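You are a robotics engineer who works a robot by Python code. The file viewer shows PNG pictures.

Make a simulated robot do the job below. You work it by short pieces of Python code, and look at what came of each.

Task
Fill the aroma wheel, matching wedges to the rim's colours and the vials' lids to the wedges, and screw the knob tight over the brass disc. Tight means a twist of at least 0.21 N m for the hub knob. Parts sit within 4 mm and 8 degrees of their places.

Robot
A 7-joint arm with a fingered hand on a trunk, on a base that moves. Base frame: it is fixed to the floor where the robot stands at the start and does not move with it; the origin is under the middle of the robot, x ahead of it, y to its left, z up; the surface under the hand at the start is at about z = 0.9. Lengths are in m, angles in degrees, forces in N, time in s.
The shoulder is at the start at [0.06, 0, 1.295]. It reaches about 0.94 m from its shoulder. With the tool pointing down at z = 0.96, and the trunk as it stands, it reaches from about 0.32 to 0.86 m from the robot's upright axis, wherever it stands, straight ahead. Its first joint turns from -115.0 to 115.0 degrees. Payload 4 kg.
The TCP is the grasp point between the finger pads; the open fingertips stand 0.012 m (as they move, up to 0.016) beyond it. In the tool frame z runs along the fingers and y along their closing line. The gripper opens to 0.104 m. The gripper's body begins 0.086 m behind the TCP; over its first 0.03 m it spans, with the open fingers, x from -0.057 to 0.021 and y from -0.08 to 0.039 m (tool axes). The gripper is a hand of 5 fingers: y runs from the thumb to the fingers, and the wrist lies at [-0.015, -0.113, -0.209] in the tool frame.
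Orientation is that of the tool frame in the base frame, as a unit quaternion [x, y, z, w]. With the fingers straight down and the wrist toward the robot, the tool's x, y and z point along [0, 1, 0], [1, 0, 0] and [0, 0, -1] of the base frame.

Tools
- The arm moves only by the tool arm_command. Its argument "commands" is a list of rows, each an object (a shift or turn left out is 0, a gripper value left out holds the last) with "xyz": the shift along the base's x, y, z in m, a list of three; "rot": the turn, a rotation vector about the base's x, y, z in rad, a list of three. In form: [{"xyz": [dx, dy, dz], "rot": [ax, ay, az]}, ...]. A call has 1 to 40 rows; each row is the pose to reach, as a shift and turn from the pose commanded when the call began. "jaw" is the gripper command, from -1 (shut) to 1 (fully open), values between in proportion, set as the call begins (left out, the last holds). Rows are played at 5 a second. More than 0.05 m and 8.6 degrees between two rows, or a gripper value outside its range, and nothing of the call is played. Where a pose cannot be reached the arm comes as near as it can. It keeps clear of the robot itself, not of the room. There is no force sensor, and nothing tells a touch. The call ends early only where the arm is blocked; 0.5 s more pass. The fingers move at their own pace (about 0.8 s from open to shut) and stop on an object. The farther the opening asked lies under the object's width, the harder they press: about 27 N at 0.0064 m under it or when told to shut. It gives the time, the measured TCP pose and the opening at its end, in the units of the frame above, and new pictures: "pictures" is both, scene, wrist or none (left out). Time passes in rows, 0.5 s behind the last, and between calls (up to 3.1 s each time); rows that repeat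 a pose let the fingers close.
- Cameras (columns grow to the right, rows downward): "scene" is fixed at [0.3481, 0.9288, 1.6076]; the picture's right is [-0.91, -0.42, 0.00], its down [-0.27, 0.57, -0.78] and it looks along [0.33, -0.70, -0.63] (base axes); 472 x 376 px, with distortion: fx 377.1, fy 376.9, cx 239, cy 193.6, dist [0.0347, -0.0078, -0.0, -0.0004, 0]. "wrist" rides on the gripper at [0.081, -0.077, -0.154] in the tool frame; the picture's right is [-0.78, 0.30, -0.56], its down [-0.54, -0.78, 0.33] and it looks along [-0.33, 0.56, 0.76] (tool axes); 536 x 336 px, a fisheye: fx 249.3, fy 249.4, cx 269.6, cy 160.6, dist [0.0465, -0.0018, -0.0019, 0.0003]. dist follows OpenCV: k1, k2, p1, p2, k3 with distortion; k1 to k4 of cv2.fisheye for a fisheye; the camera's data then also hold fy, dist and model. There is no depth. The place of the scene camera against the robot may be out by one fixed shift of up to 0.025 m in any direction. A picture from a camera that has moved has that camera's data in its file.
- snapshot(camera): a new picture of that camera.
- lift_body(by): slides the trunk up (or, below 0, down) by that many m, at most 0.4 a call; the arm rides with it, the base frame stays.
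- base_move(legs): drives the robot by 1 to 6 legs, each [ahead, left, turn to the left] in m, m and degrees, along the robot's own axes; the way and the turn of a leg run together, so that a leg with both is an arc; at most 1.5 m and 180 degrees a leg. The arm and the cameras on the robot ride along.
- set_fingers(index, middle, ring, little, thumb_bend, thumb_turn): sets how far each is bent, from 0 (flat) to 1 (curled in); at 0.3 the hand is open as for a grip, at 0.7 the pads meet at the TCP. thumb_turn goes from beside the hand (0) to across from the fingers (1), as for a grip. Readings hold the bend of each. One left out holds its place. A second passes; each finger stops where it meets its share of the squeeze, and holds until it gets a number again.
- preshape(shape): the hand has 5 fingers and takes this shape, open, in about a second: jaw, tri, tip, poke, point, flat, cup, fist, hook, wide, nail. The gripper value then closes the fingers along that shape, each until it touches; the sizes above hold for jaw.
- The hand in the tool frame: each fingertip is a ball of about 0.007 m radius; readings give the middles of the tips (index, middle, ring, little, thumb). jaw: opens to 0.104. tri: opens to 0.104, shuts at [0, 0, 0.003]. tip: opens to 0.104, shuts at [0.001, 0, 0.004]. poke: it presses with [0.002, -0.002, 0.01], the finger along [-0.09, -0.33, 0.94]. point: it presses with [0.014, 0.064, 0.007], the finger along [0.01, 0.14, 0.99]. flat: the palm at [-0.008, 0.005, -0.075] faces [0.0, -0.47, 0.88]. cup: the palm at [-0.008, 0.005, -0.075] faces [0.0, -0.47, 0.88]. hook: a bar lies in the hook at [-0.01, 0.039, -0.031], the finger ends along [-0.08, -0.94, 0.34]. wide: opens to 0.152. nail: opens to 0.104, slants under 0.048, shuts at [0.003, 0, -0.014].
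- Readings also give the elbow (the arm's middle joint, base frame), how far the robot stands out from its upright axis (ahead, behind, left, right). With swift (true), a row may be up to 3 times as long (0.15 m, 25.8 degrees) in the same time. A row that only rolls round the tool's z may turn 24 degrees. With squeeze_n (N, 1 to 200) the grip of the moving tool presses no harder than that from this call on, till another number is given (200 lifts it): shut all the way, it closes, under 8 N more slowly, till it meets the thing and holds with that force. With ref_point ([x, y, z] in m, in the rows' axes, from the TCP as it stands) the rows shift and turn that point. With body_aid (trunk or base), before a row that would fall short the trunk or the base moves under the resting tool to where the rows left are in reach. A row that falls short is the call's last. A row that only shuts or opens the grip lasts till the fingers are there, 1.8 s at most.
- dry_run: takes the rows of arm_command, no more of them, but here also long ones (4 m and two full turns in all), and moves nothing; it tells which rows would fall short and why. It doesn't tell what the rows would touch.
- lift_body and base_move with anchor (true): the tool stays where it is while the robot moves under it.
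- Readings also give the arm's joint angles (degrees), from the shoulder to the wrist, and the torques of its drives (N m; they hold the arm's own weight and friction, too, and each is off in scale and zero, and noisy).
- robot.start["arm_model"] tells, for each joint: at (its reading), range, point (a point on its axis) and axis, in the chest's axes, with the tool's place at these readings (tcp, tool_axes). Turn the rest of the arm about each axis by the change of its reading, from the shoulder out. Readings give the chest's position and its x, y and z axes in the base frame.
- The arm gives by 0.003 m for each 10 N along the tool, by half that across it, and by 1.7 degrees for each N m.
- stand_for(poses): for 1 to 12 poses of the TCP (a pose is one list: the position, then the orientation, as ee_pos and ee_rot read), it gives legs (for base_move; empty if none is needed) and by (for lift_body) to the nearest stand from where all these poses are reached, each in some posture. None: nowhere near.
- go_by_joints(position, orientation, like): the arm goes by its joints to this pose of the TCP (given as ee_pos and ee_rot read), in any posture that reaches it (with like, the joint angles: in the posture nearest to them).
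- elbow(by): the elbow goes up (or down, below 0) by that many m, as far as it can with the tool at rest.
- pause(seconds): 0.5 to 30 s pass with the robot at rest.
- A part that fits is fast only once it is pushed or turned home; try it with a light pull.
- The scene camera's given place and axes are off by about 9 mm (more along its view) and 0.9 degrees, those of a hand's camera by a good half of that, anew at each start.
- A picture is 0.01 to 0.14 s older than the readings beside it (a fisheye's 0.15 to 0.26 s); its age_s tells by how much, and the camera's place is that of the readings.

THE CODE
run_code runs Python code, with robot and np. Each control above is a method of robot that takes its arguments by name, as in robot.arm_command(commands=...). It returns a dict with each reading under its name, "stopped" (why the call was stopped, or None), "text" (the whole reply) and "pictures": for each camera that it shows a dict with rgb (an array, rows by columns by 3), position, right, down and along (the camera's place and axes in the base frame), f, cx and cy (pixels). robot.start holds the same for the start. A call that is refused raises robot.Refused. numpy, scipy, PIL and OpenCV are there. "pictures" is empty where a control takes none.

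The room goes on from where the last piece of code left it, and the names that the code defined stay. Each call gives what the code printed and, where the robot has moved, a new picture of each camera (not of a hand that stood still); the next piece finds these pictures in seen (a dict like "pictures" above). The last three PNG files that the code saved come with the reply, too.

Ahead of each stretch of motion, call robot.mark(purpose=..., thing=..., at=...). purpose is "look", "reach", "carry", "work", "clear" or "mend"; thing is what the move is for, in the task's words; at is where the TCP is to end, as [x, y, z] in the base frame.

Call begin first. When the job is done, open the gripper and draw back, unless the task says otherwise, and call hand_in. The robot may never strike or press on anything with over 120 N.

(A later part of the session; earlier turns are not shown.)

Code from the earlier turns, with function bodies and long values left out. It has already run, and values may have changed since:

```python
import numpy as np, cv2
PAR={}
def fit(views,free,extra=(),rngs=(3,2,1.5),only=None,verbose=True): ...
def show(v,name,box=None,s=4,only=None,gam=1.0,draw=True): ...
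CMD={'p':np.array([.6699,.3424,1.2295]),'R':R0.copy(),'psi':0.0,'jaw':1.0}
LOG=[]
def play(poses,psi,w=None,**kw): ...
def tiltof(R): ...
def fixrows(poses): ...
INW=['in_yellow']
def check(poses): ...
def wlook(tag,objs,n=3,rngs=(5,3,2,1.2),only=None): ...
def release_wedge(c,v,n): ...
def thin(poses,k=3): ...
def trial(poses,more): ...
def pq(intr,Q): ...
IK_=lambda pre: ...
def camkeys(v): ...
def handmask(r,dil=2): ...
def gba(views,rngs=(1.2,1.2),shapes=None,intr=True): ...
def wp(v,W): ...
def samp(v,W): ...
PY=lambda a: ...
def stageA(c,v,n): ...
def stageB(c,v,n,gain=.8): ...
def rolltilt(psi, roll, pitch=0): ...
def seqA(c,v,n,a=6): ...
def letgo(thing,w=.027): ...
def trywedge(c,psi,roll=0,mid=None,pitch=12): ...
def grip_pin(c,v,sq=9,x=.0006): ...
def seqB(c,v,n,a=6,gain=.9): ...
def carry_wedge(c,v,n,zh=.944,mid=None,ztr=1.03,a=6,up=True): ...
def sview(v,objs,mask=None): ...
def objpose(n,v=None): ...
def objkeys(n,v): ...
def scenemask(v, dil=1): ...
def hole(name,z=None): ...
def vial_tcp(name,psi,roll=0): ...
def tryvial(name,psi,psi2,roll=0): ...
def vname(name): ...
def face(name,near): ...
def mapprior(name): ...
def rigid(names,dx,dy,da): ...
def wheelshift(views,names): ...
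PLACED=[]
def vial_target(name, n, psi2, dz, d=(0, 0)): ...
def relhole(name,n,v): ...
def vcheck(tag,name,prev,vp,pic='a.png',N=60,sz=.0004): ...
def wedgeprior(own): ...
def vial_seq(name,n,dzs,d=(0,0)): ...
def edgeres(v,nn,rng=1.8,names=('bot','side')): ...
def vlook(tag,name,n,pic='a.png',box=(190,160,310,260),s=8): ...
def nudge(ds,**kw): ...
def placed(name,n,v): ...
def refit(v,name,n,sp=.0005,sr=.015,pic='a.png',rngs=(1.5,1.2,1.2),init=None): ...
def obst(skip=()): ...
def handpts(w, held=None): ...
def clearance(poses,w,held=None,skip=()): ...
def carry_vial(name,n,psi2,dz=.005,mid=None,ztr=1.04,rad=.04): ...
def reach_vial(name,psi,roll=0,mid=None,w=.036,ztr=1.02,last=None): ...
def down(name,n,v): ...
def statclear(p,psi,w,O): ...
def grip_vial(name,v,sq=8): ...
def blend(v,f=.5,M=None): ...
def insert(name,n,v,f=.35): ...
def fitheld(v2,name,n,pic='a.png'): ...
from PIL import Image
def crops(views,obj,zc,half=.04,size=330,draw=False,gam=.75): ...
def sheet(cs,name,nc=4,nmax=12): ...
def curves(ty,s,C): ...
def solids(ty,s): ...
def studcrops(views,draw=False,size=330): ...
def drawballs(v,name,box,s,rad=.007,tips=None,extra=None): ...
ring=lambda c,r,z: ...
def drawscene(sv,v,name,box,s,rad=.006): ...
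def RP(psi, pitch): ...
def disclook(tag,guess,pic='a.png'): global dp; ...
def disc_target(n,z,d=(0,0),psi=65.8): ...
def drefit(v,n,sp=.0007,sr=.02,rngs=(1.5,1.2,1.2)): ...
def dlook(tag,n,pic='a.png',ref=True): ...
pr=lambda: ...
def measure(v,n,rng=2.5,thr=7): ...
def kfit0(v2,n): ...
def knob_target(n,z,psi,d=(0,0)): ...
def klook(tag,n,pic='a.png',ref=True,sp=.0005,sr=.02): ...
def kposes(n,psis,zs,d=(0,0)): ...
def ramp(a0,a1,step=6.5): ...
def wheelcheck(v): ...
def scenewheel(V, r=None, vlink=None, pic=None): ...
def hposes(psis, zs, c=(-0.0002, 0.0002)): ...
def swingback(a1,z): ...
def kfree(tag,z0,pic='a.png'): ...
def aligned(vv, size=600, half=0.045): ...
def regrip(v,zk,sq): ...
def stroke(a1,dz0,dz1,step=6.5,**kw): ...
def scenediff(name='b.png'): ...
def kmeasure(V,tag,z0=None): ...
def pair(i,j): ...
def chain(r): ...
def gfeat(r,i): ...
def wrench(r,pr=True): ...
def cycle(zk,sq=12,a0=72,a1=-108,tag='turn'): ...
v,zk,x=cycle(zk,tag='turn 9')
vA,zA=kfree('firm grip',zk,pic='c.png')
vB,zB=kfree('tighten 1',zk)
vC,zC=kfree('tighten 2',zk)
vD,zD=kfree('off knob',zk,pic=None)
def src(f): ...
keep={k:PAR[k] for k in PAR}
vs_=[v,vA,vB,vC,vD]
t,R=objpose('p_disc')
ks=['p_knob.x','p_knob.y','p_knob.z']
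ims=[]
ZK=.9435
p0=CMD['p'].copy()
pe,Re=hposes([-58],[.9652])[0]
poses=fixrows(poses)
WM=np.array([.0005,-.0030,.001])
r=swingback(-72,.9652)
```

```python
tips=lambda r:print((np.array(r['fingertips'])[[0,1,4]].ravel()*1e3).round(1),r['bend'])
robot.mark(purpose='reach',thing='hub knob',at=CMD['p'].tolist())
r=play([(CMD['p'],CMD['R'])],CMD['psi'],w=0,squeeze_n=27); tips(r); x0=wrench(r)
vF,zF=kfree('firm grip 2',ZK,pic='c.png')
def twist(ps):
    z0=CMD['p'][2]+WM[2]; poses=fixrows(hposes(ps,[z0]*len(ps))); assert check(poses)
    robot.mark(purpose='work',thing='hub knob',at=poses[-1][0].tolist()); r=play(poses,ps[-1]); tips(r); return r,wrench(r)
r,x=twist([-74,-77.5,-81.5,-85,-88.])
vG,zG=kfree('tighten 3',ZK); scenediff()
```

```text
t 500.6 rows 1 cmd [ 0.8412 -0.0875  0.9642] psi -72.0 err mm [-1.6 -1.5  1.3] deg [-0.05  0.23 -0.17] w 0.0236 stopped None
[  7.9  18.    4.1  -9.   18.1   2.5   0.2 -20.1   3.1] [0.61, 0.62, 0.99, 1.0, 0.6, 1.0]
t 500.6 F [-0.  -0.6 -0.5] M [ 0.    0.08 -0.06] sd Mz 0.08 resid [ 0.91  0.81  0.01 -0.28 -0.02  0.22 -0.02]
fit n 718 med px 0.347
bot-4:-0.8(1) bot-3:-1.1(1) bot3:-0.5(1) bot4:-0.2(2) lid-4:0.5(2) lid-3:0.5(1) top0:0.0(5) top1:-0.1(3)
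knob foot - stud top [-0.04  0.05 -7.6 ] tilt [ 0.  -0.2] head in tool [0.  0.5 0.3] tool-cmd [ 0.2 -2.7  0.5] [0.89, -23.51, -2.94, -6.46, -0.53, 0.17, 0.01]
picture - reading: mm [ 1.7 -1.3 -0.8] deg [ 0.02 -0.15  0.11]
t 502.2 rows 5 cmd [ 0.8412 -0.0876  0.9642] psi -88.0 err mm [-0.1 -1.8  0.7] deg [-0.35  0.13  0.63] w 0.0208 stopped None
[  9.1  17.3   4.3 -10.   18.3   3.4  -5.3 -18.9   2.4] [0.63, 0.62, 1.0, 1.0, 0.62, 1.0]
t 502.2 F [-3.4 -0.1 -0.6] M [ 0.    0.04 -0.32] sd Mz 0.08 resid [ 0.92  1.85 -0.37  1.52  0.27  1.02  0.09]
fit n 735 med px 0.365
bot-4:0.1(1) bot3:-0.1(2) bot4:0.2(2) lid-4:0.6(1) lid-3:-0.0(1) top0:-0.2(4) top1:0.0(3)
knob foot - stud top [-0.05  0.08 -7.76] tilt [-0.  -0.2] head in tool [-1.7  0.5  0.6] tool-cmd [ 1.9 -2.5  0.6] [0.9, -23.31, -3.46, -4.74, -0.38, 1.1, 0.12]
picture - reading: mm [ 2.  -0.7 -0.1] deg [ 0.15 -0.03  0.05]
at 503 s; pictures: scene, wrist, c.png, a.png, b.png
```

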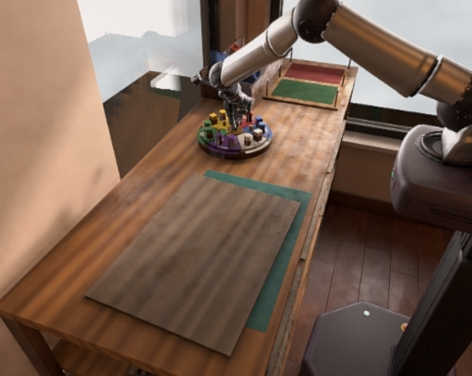

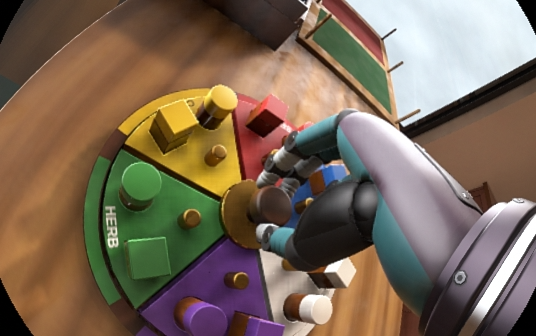

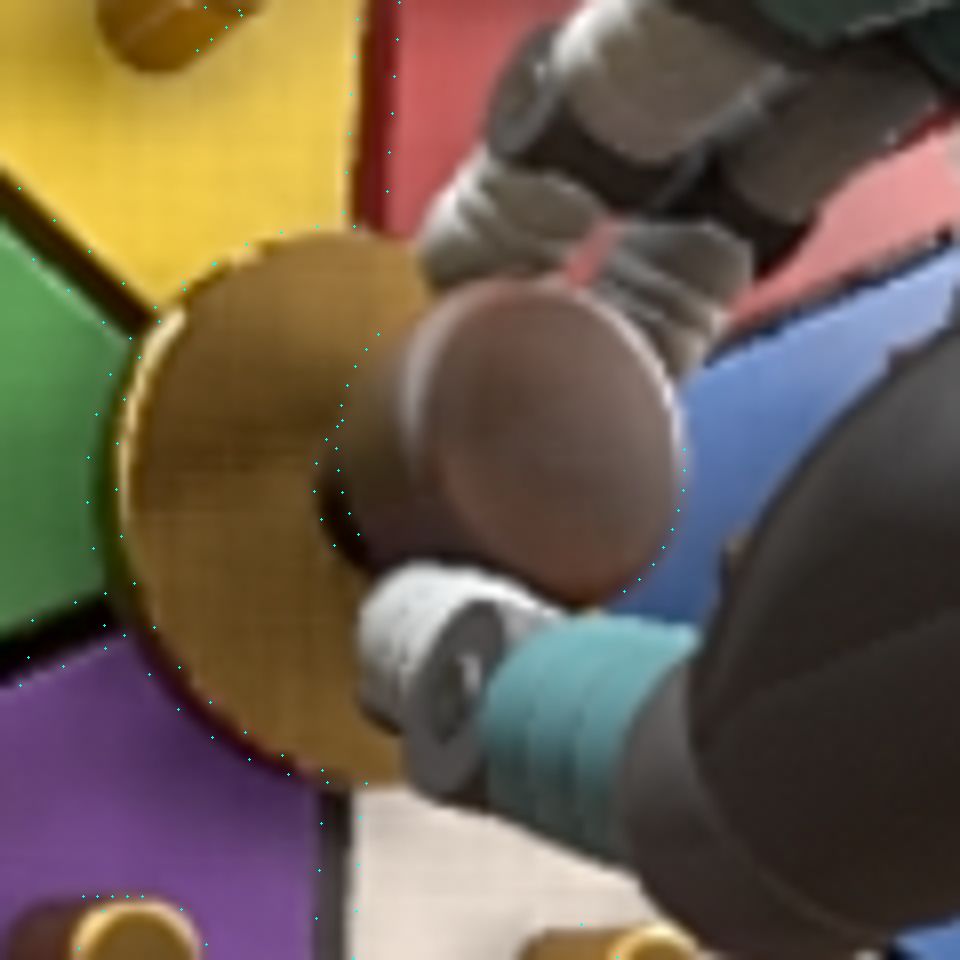

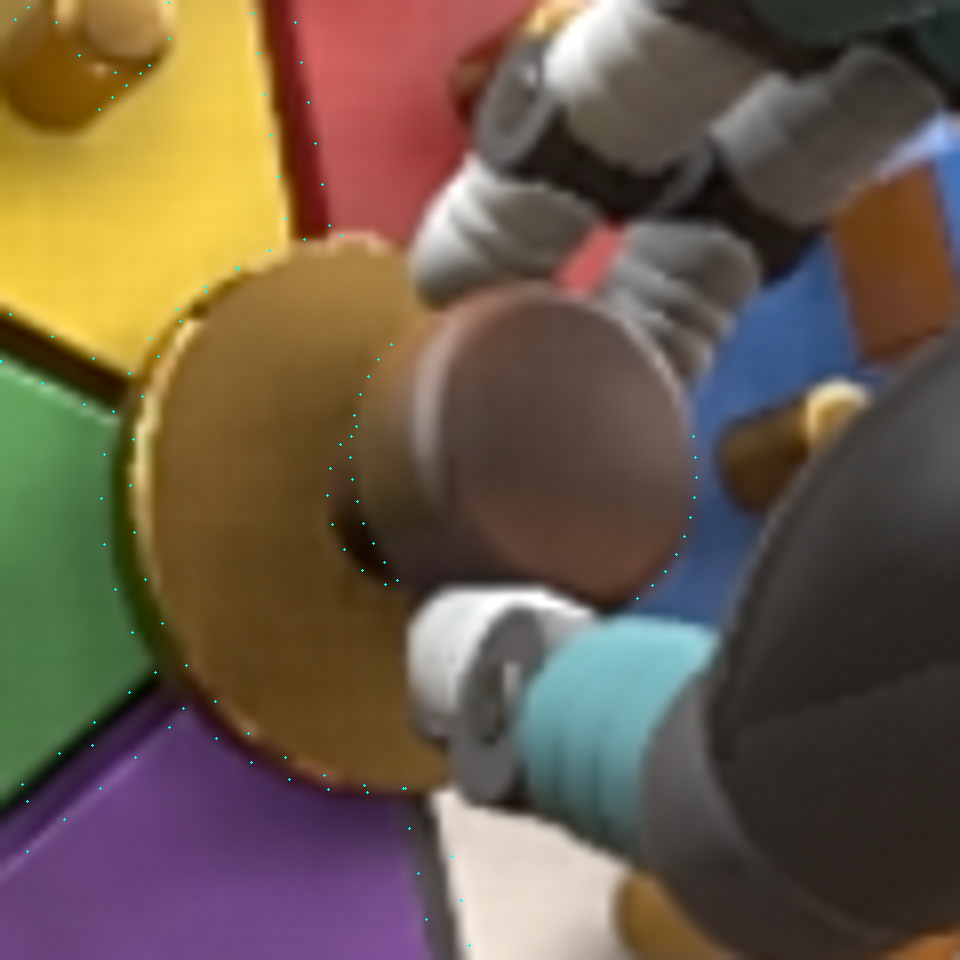

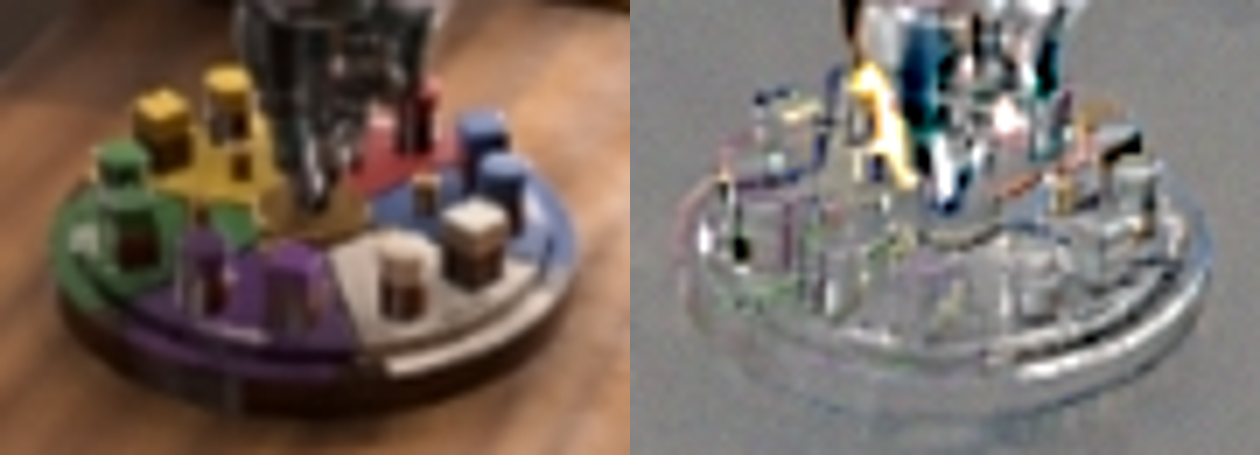

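```python
r,x=twist([-90,-92.5,-94.])
vH,zH=kfree('tighten 4',ZK); scenediff()
```

```text
t 503.6 rows 3 cmd [ 0.8413 -0.0876  0.9642] psi -94.0 err mm [-1.4 -0.7  0.8] deg [-0.   -0.02  0.68] w 0.0207 stopped None
[  9.8  17.6   2.9 -10.   18.3   3.4  -3.5 -18.5   3. ] [0.63, 0.62, 1.0, 1.0, 0.62, 1.0]
t 503.6 F [-1.4 -1.1  0.6] M [ 0.03  0.06 -0.5 ] sd Mz 0.08 resid [ 1.89  0.62 -0.72  0.21  0.08  0.77  0.31]
fit n 746 med px 0.397
bot-4:-0.4(1) bot-3:-0.8(1) bot-2:-2.1(1) bot3:-0.1(1) bot4:-0.2(2) lid-4:0.3(2) lid-3:-0.1(3) top0:-0.0(4) top1:-0.1(3)
knob foot - stud top [-0.02  0.04 -7.46] tilt [-0.  -0.2] head in tool [-0.7  0.6  0.3] tool-cmd [ 0.9 -2.5  0.7] [1.87, -24.85, -3.78, -6.09, -0.61, 0.89, 0.34]
picture - reading: mm [ 2.3 -1.8 -0.1] deg [0.03 0.03 0.46]
at 504 s; pictures: scene, wrist, a.png, b.png
```

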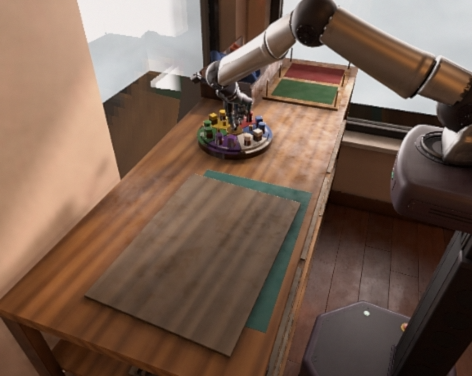

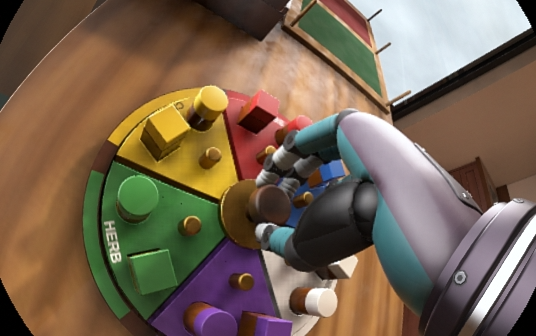

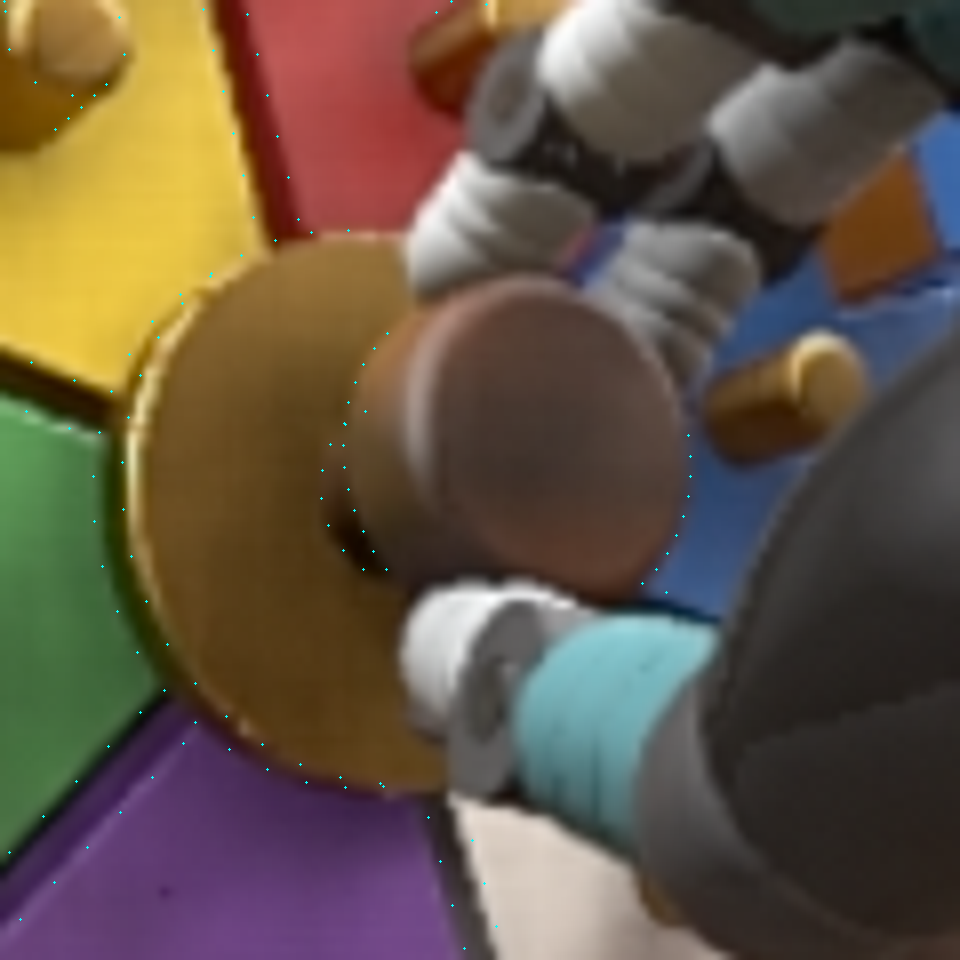

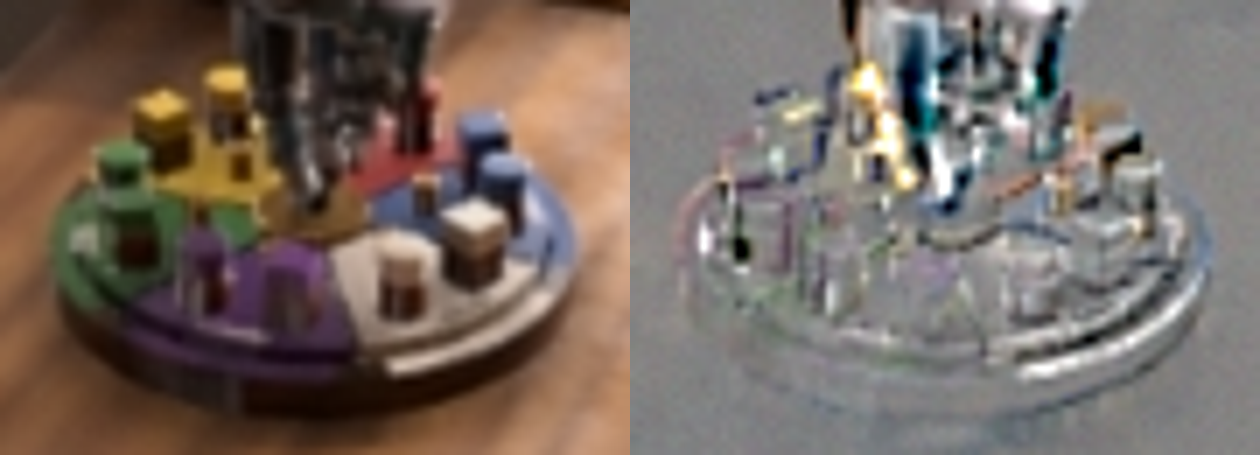

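```python
p0=CMD['p'].copy(); pe=np.array([.76,.02,1.10])
seq=[(0,0,0),(0,0,0),(0,.004,0),(0,.014,0),(0,.030,0),(.02,.050,.03),(.09,.072,.12),(.22,.093,.26),(.40,.110,.44),(.60,.122,.62),(.78,.130,.79),(.91,.134,.91),(.98,.1355,.98),(1,pe[2]-p0[2],1)]
poses=[(np.r_[p0[:2]+(pe[:2]-p0[:2])*f,p0[2]+dz],RP(-94+34*g,.8)) for f,dz,g in seq]
poses=fixrows(poses); assert check(poses); clearance(poses,.06)
robot.mark(purpose='clear',thing='hub knob',at=pe.tolist()); r=play(poses,-60,w=.056); tips(r)
objs=['wheel0']+INW+PLACED
vZ=wlook('final',objs+['p_disc','p_knob'],only=objs,n=4,rngs=(7,5,3,2,1.2)); wheelcheck(vZ)
show(vZ,'a.png',(130,90,370,300),5,gam=.8,draw=False); show(vZ,'c.png',(130,90,370,300),5,gam=.8); scenediff()
```

```text
clearance 20.6 mm ('p_vr_purple', array([ 0.842, -0.091,  0.965]))
t 507.7 rows 14 cmd [0.76 0.02 1.1 ] psi -60.0 err mm [-0.4 -0.6  0. ] deg [-0.08  0.19  0.02] w 0.0572 stopped None
[  9.   36.    4.6  -8.4  36.3   3.2   0.1 -36.3   3.7] [0.48, 0.48, 0.95, 0.96, 0.49, 1.0]
fit n 1103 med px 0.307
picture - reading: mm [ 0.2 -3.3 -1.1] deg [-0.07 -0.12  0.18]
at 508 s; pictures: scene, wrist, a.png, c.png, b.png
```

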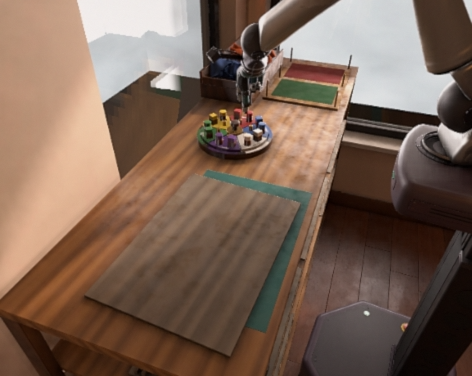

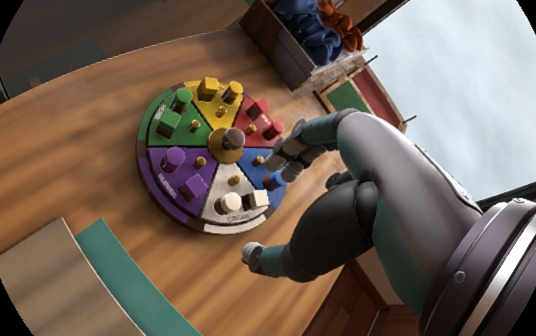

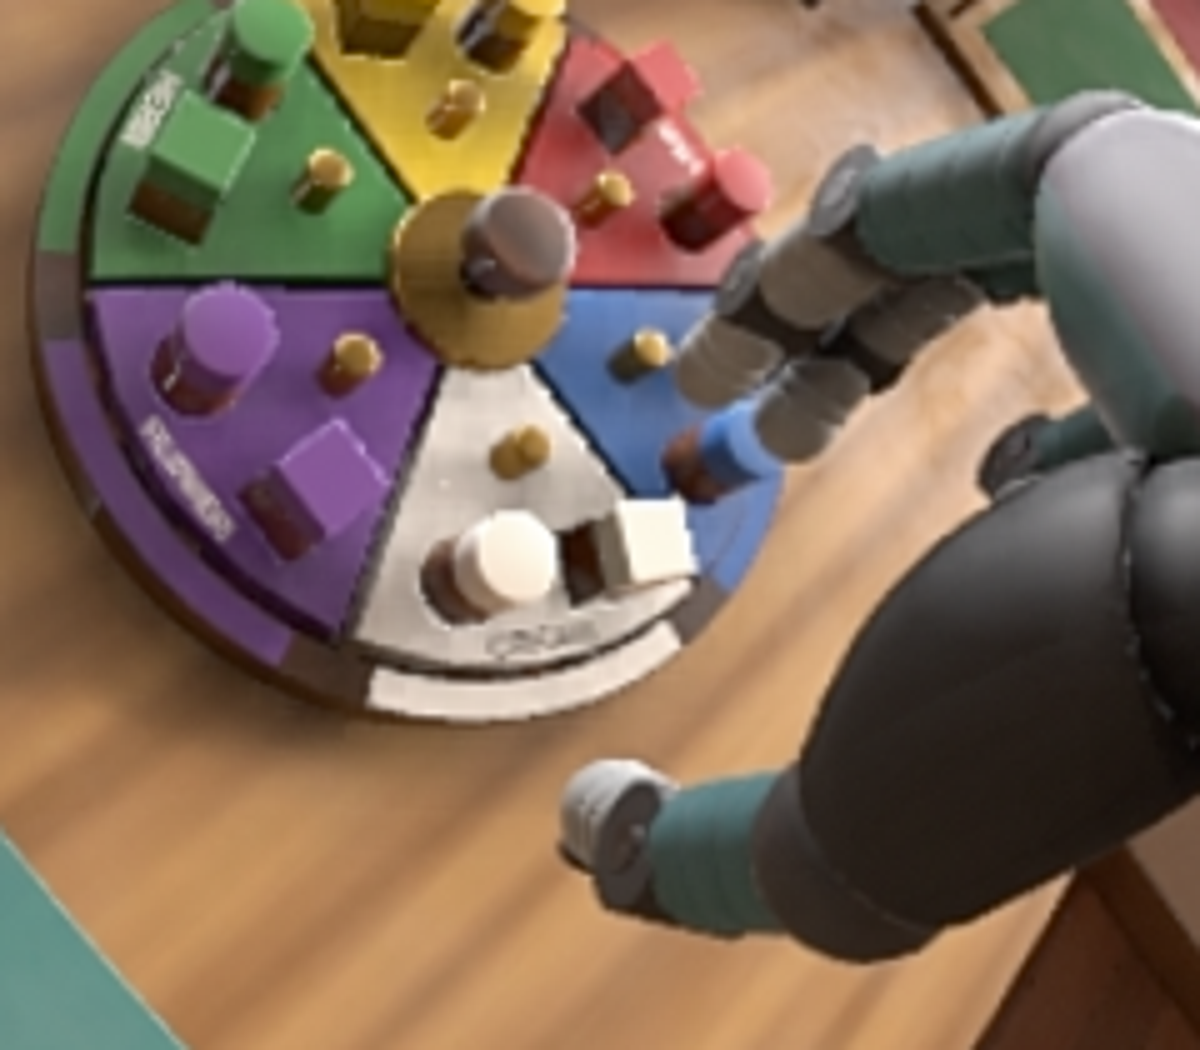

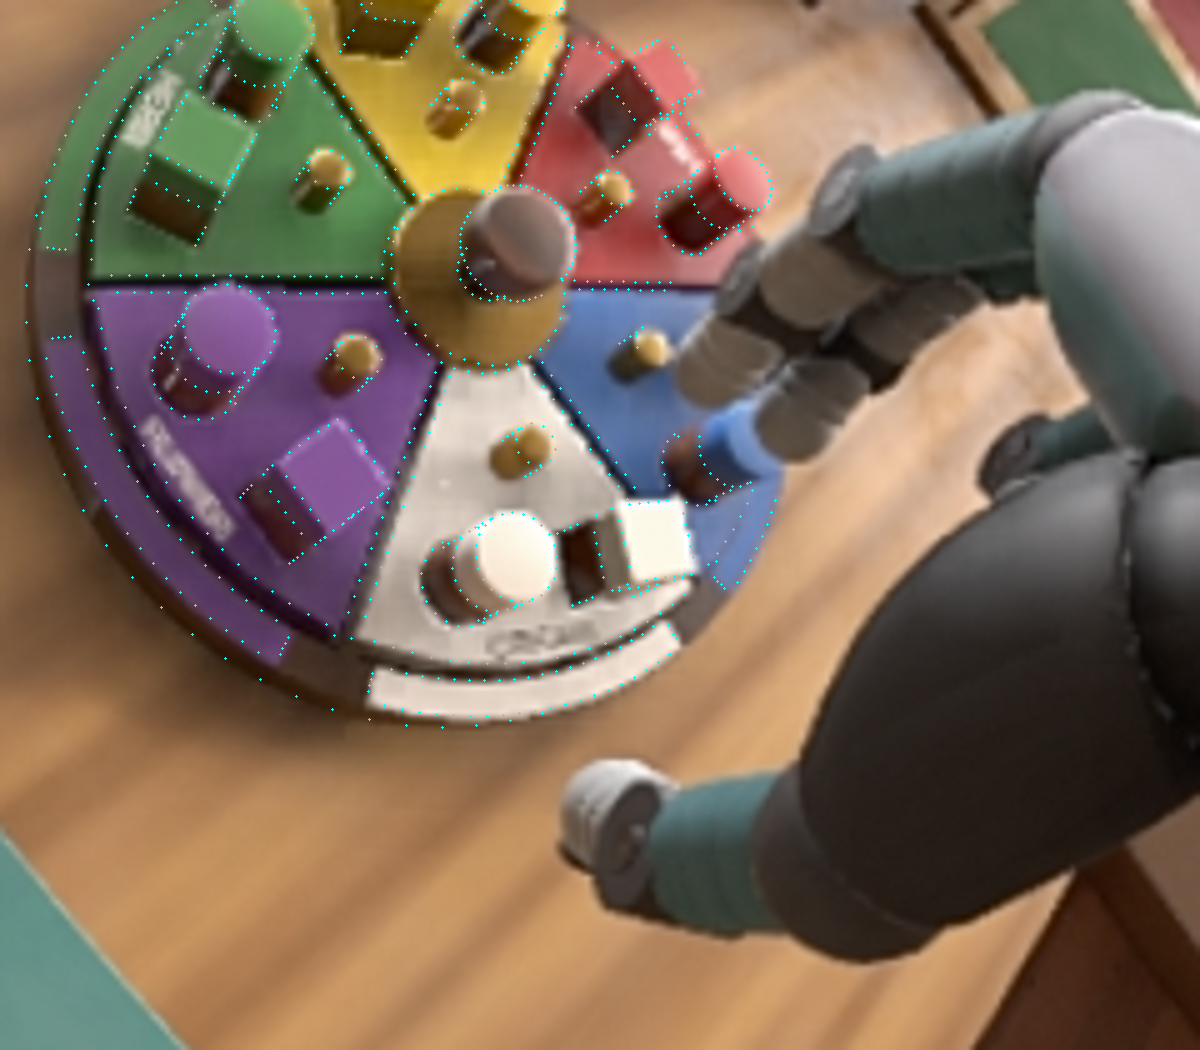

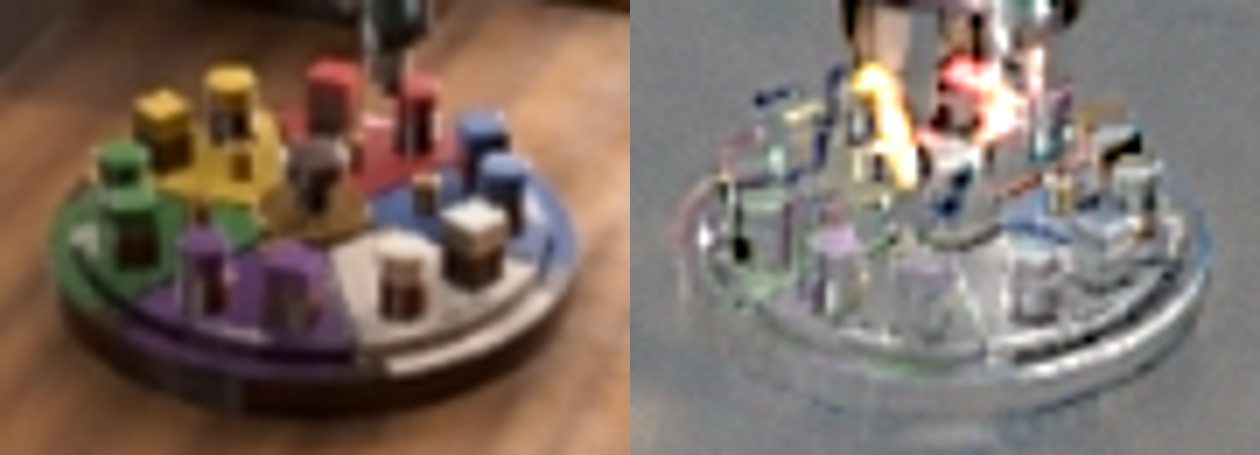

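Request:
hand_in()

```text
Handed in.
```

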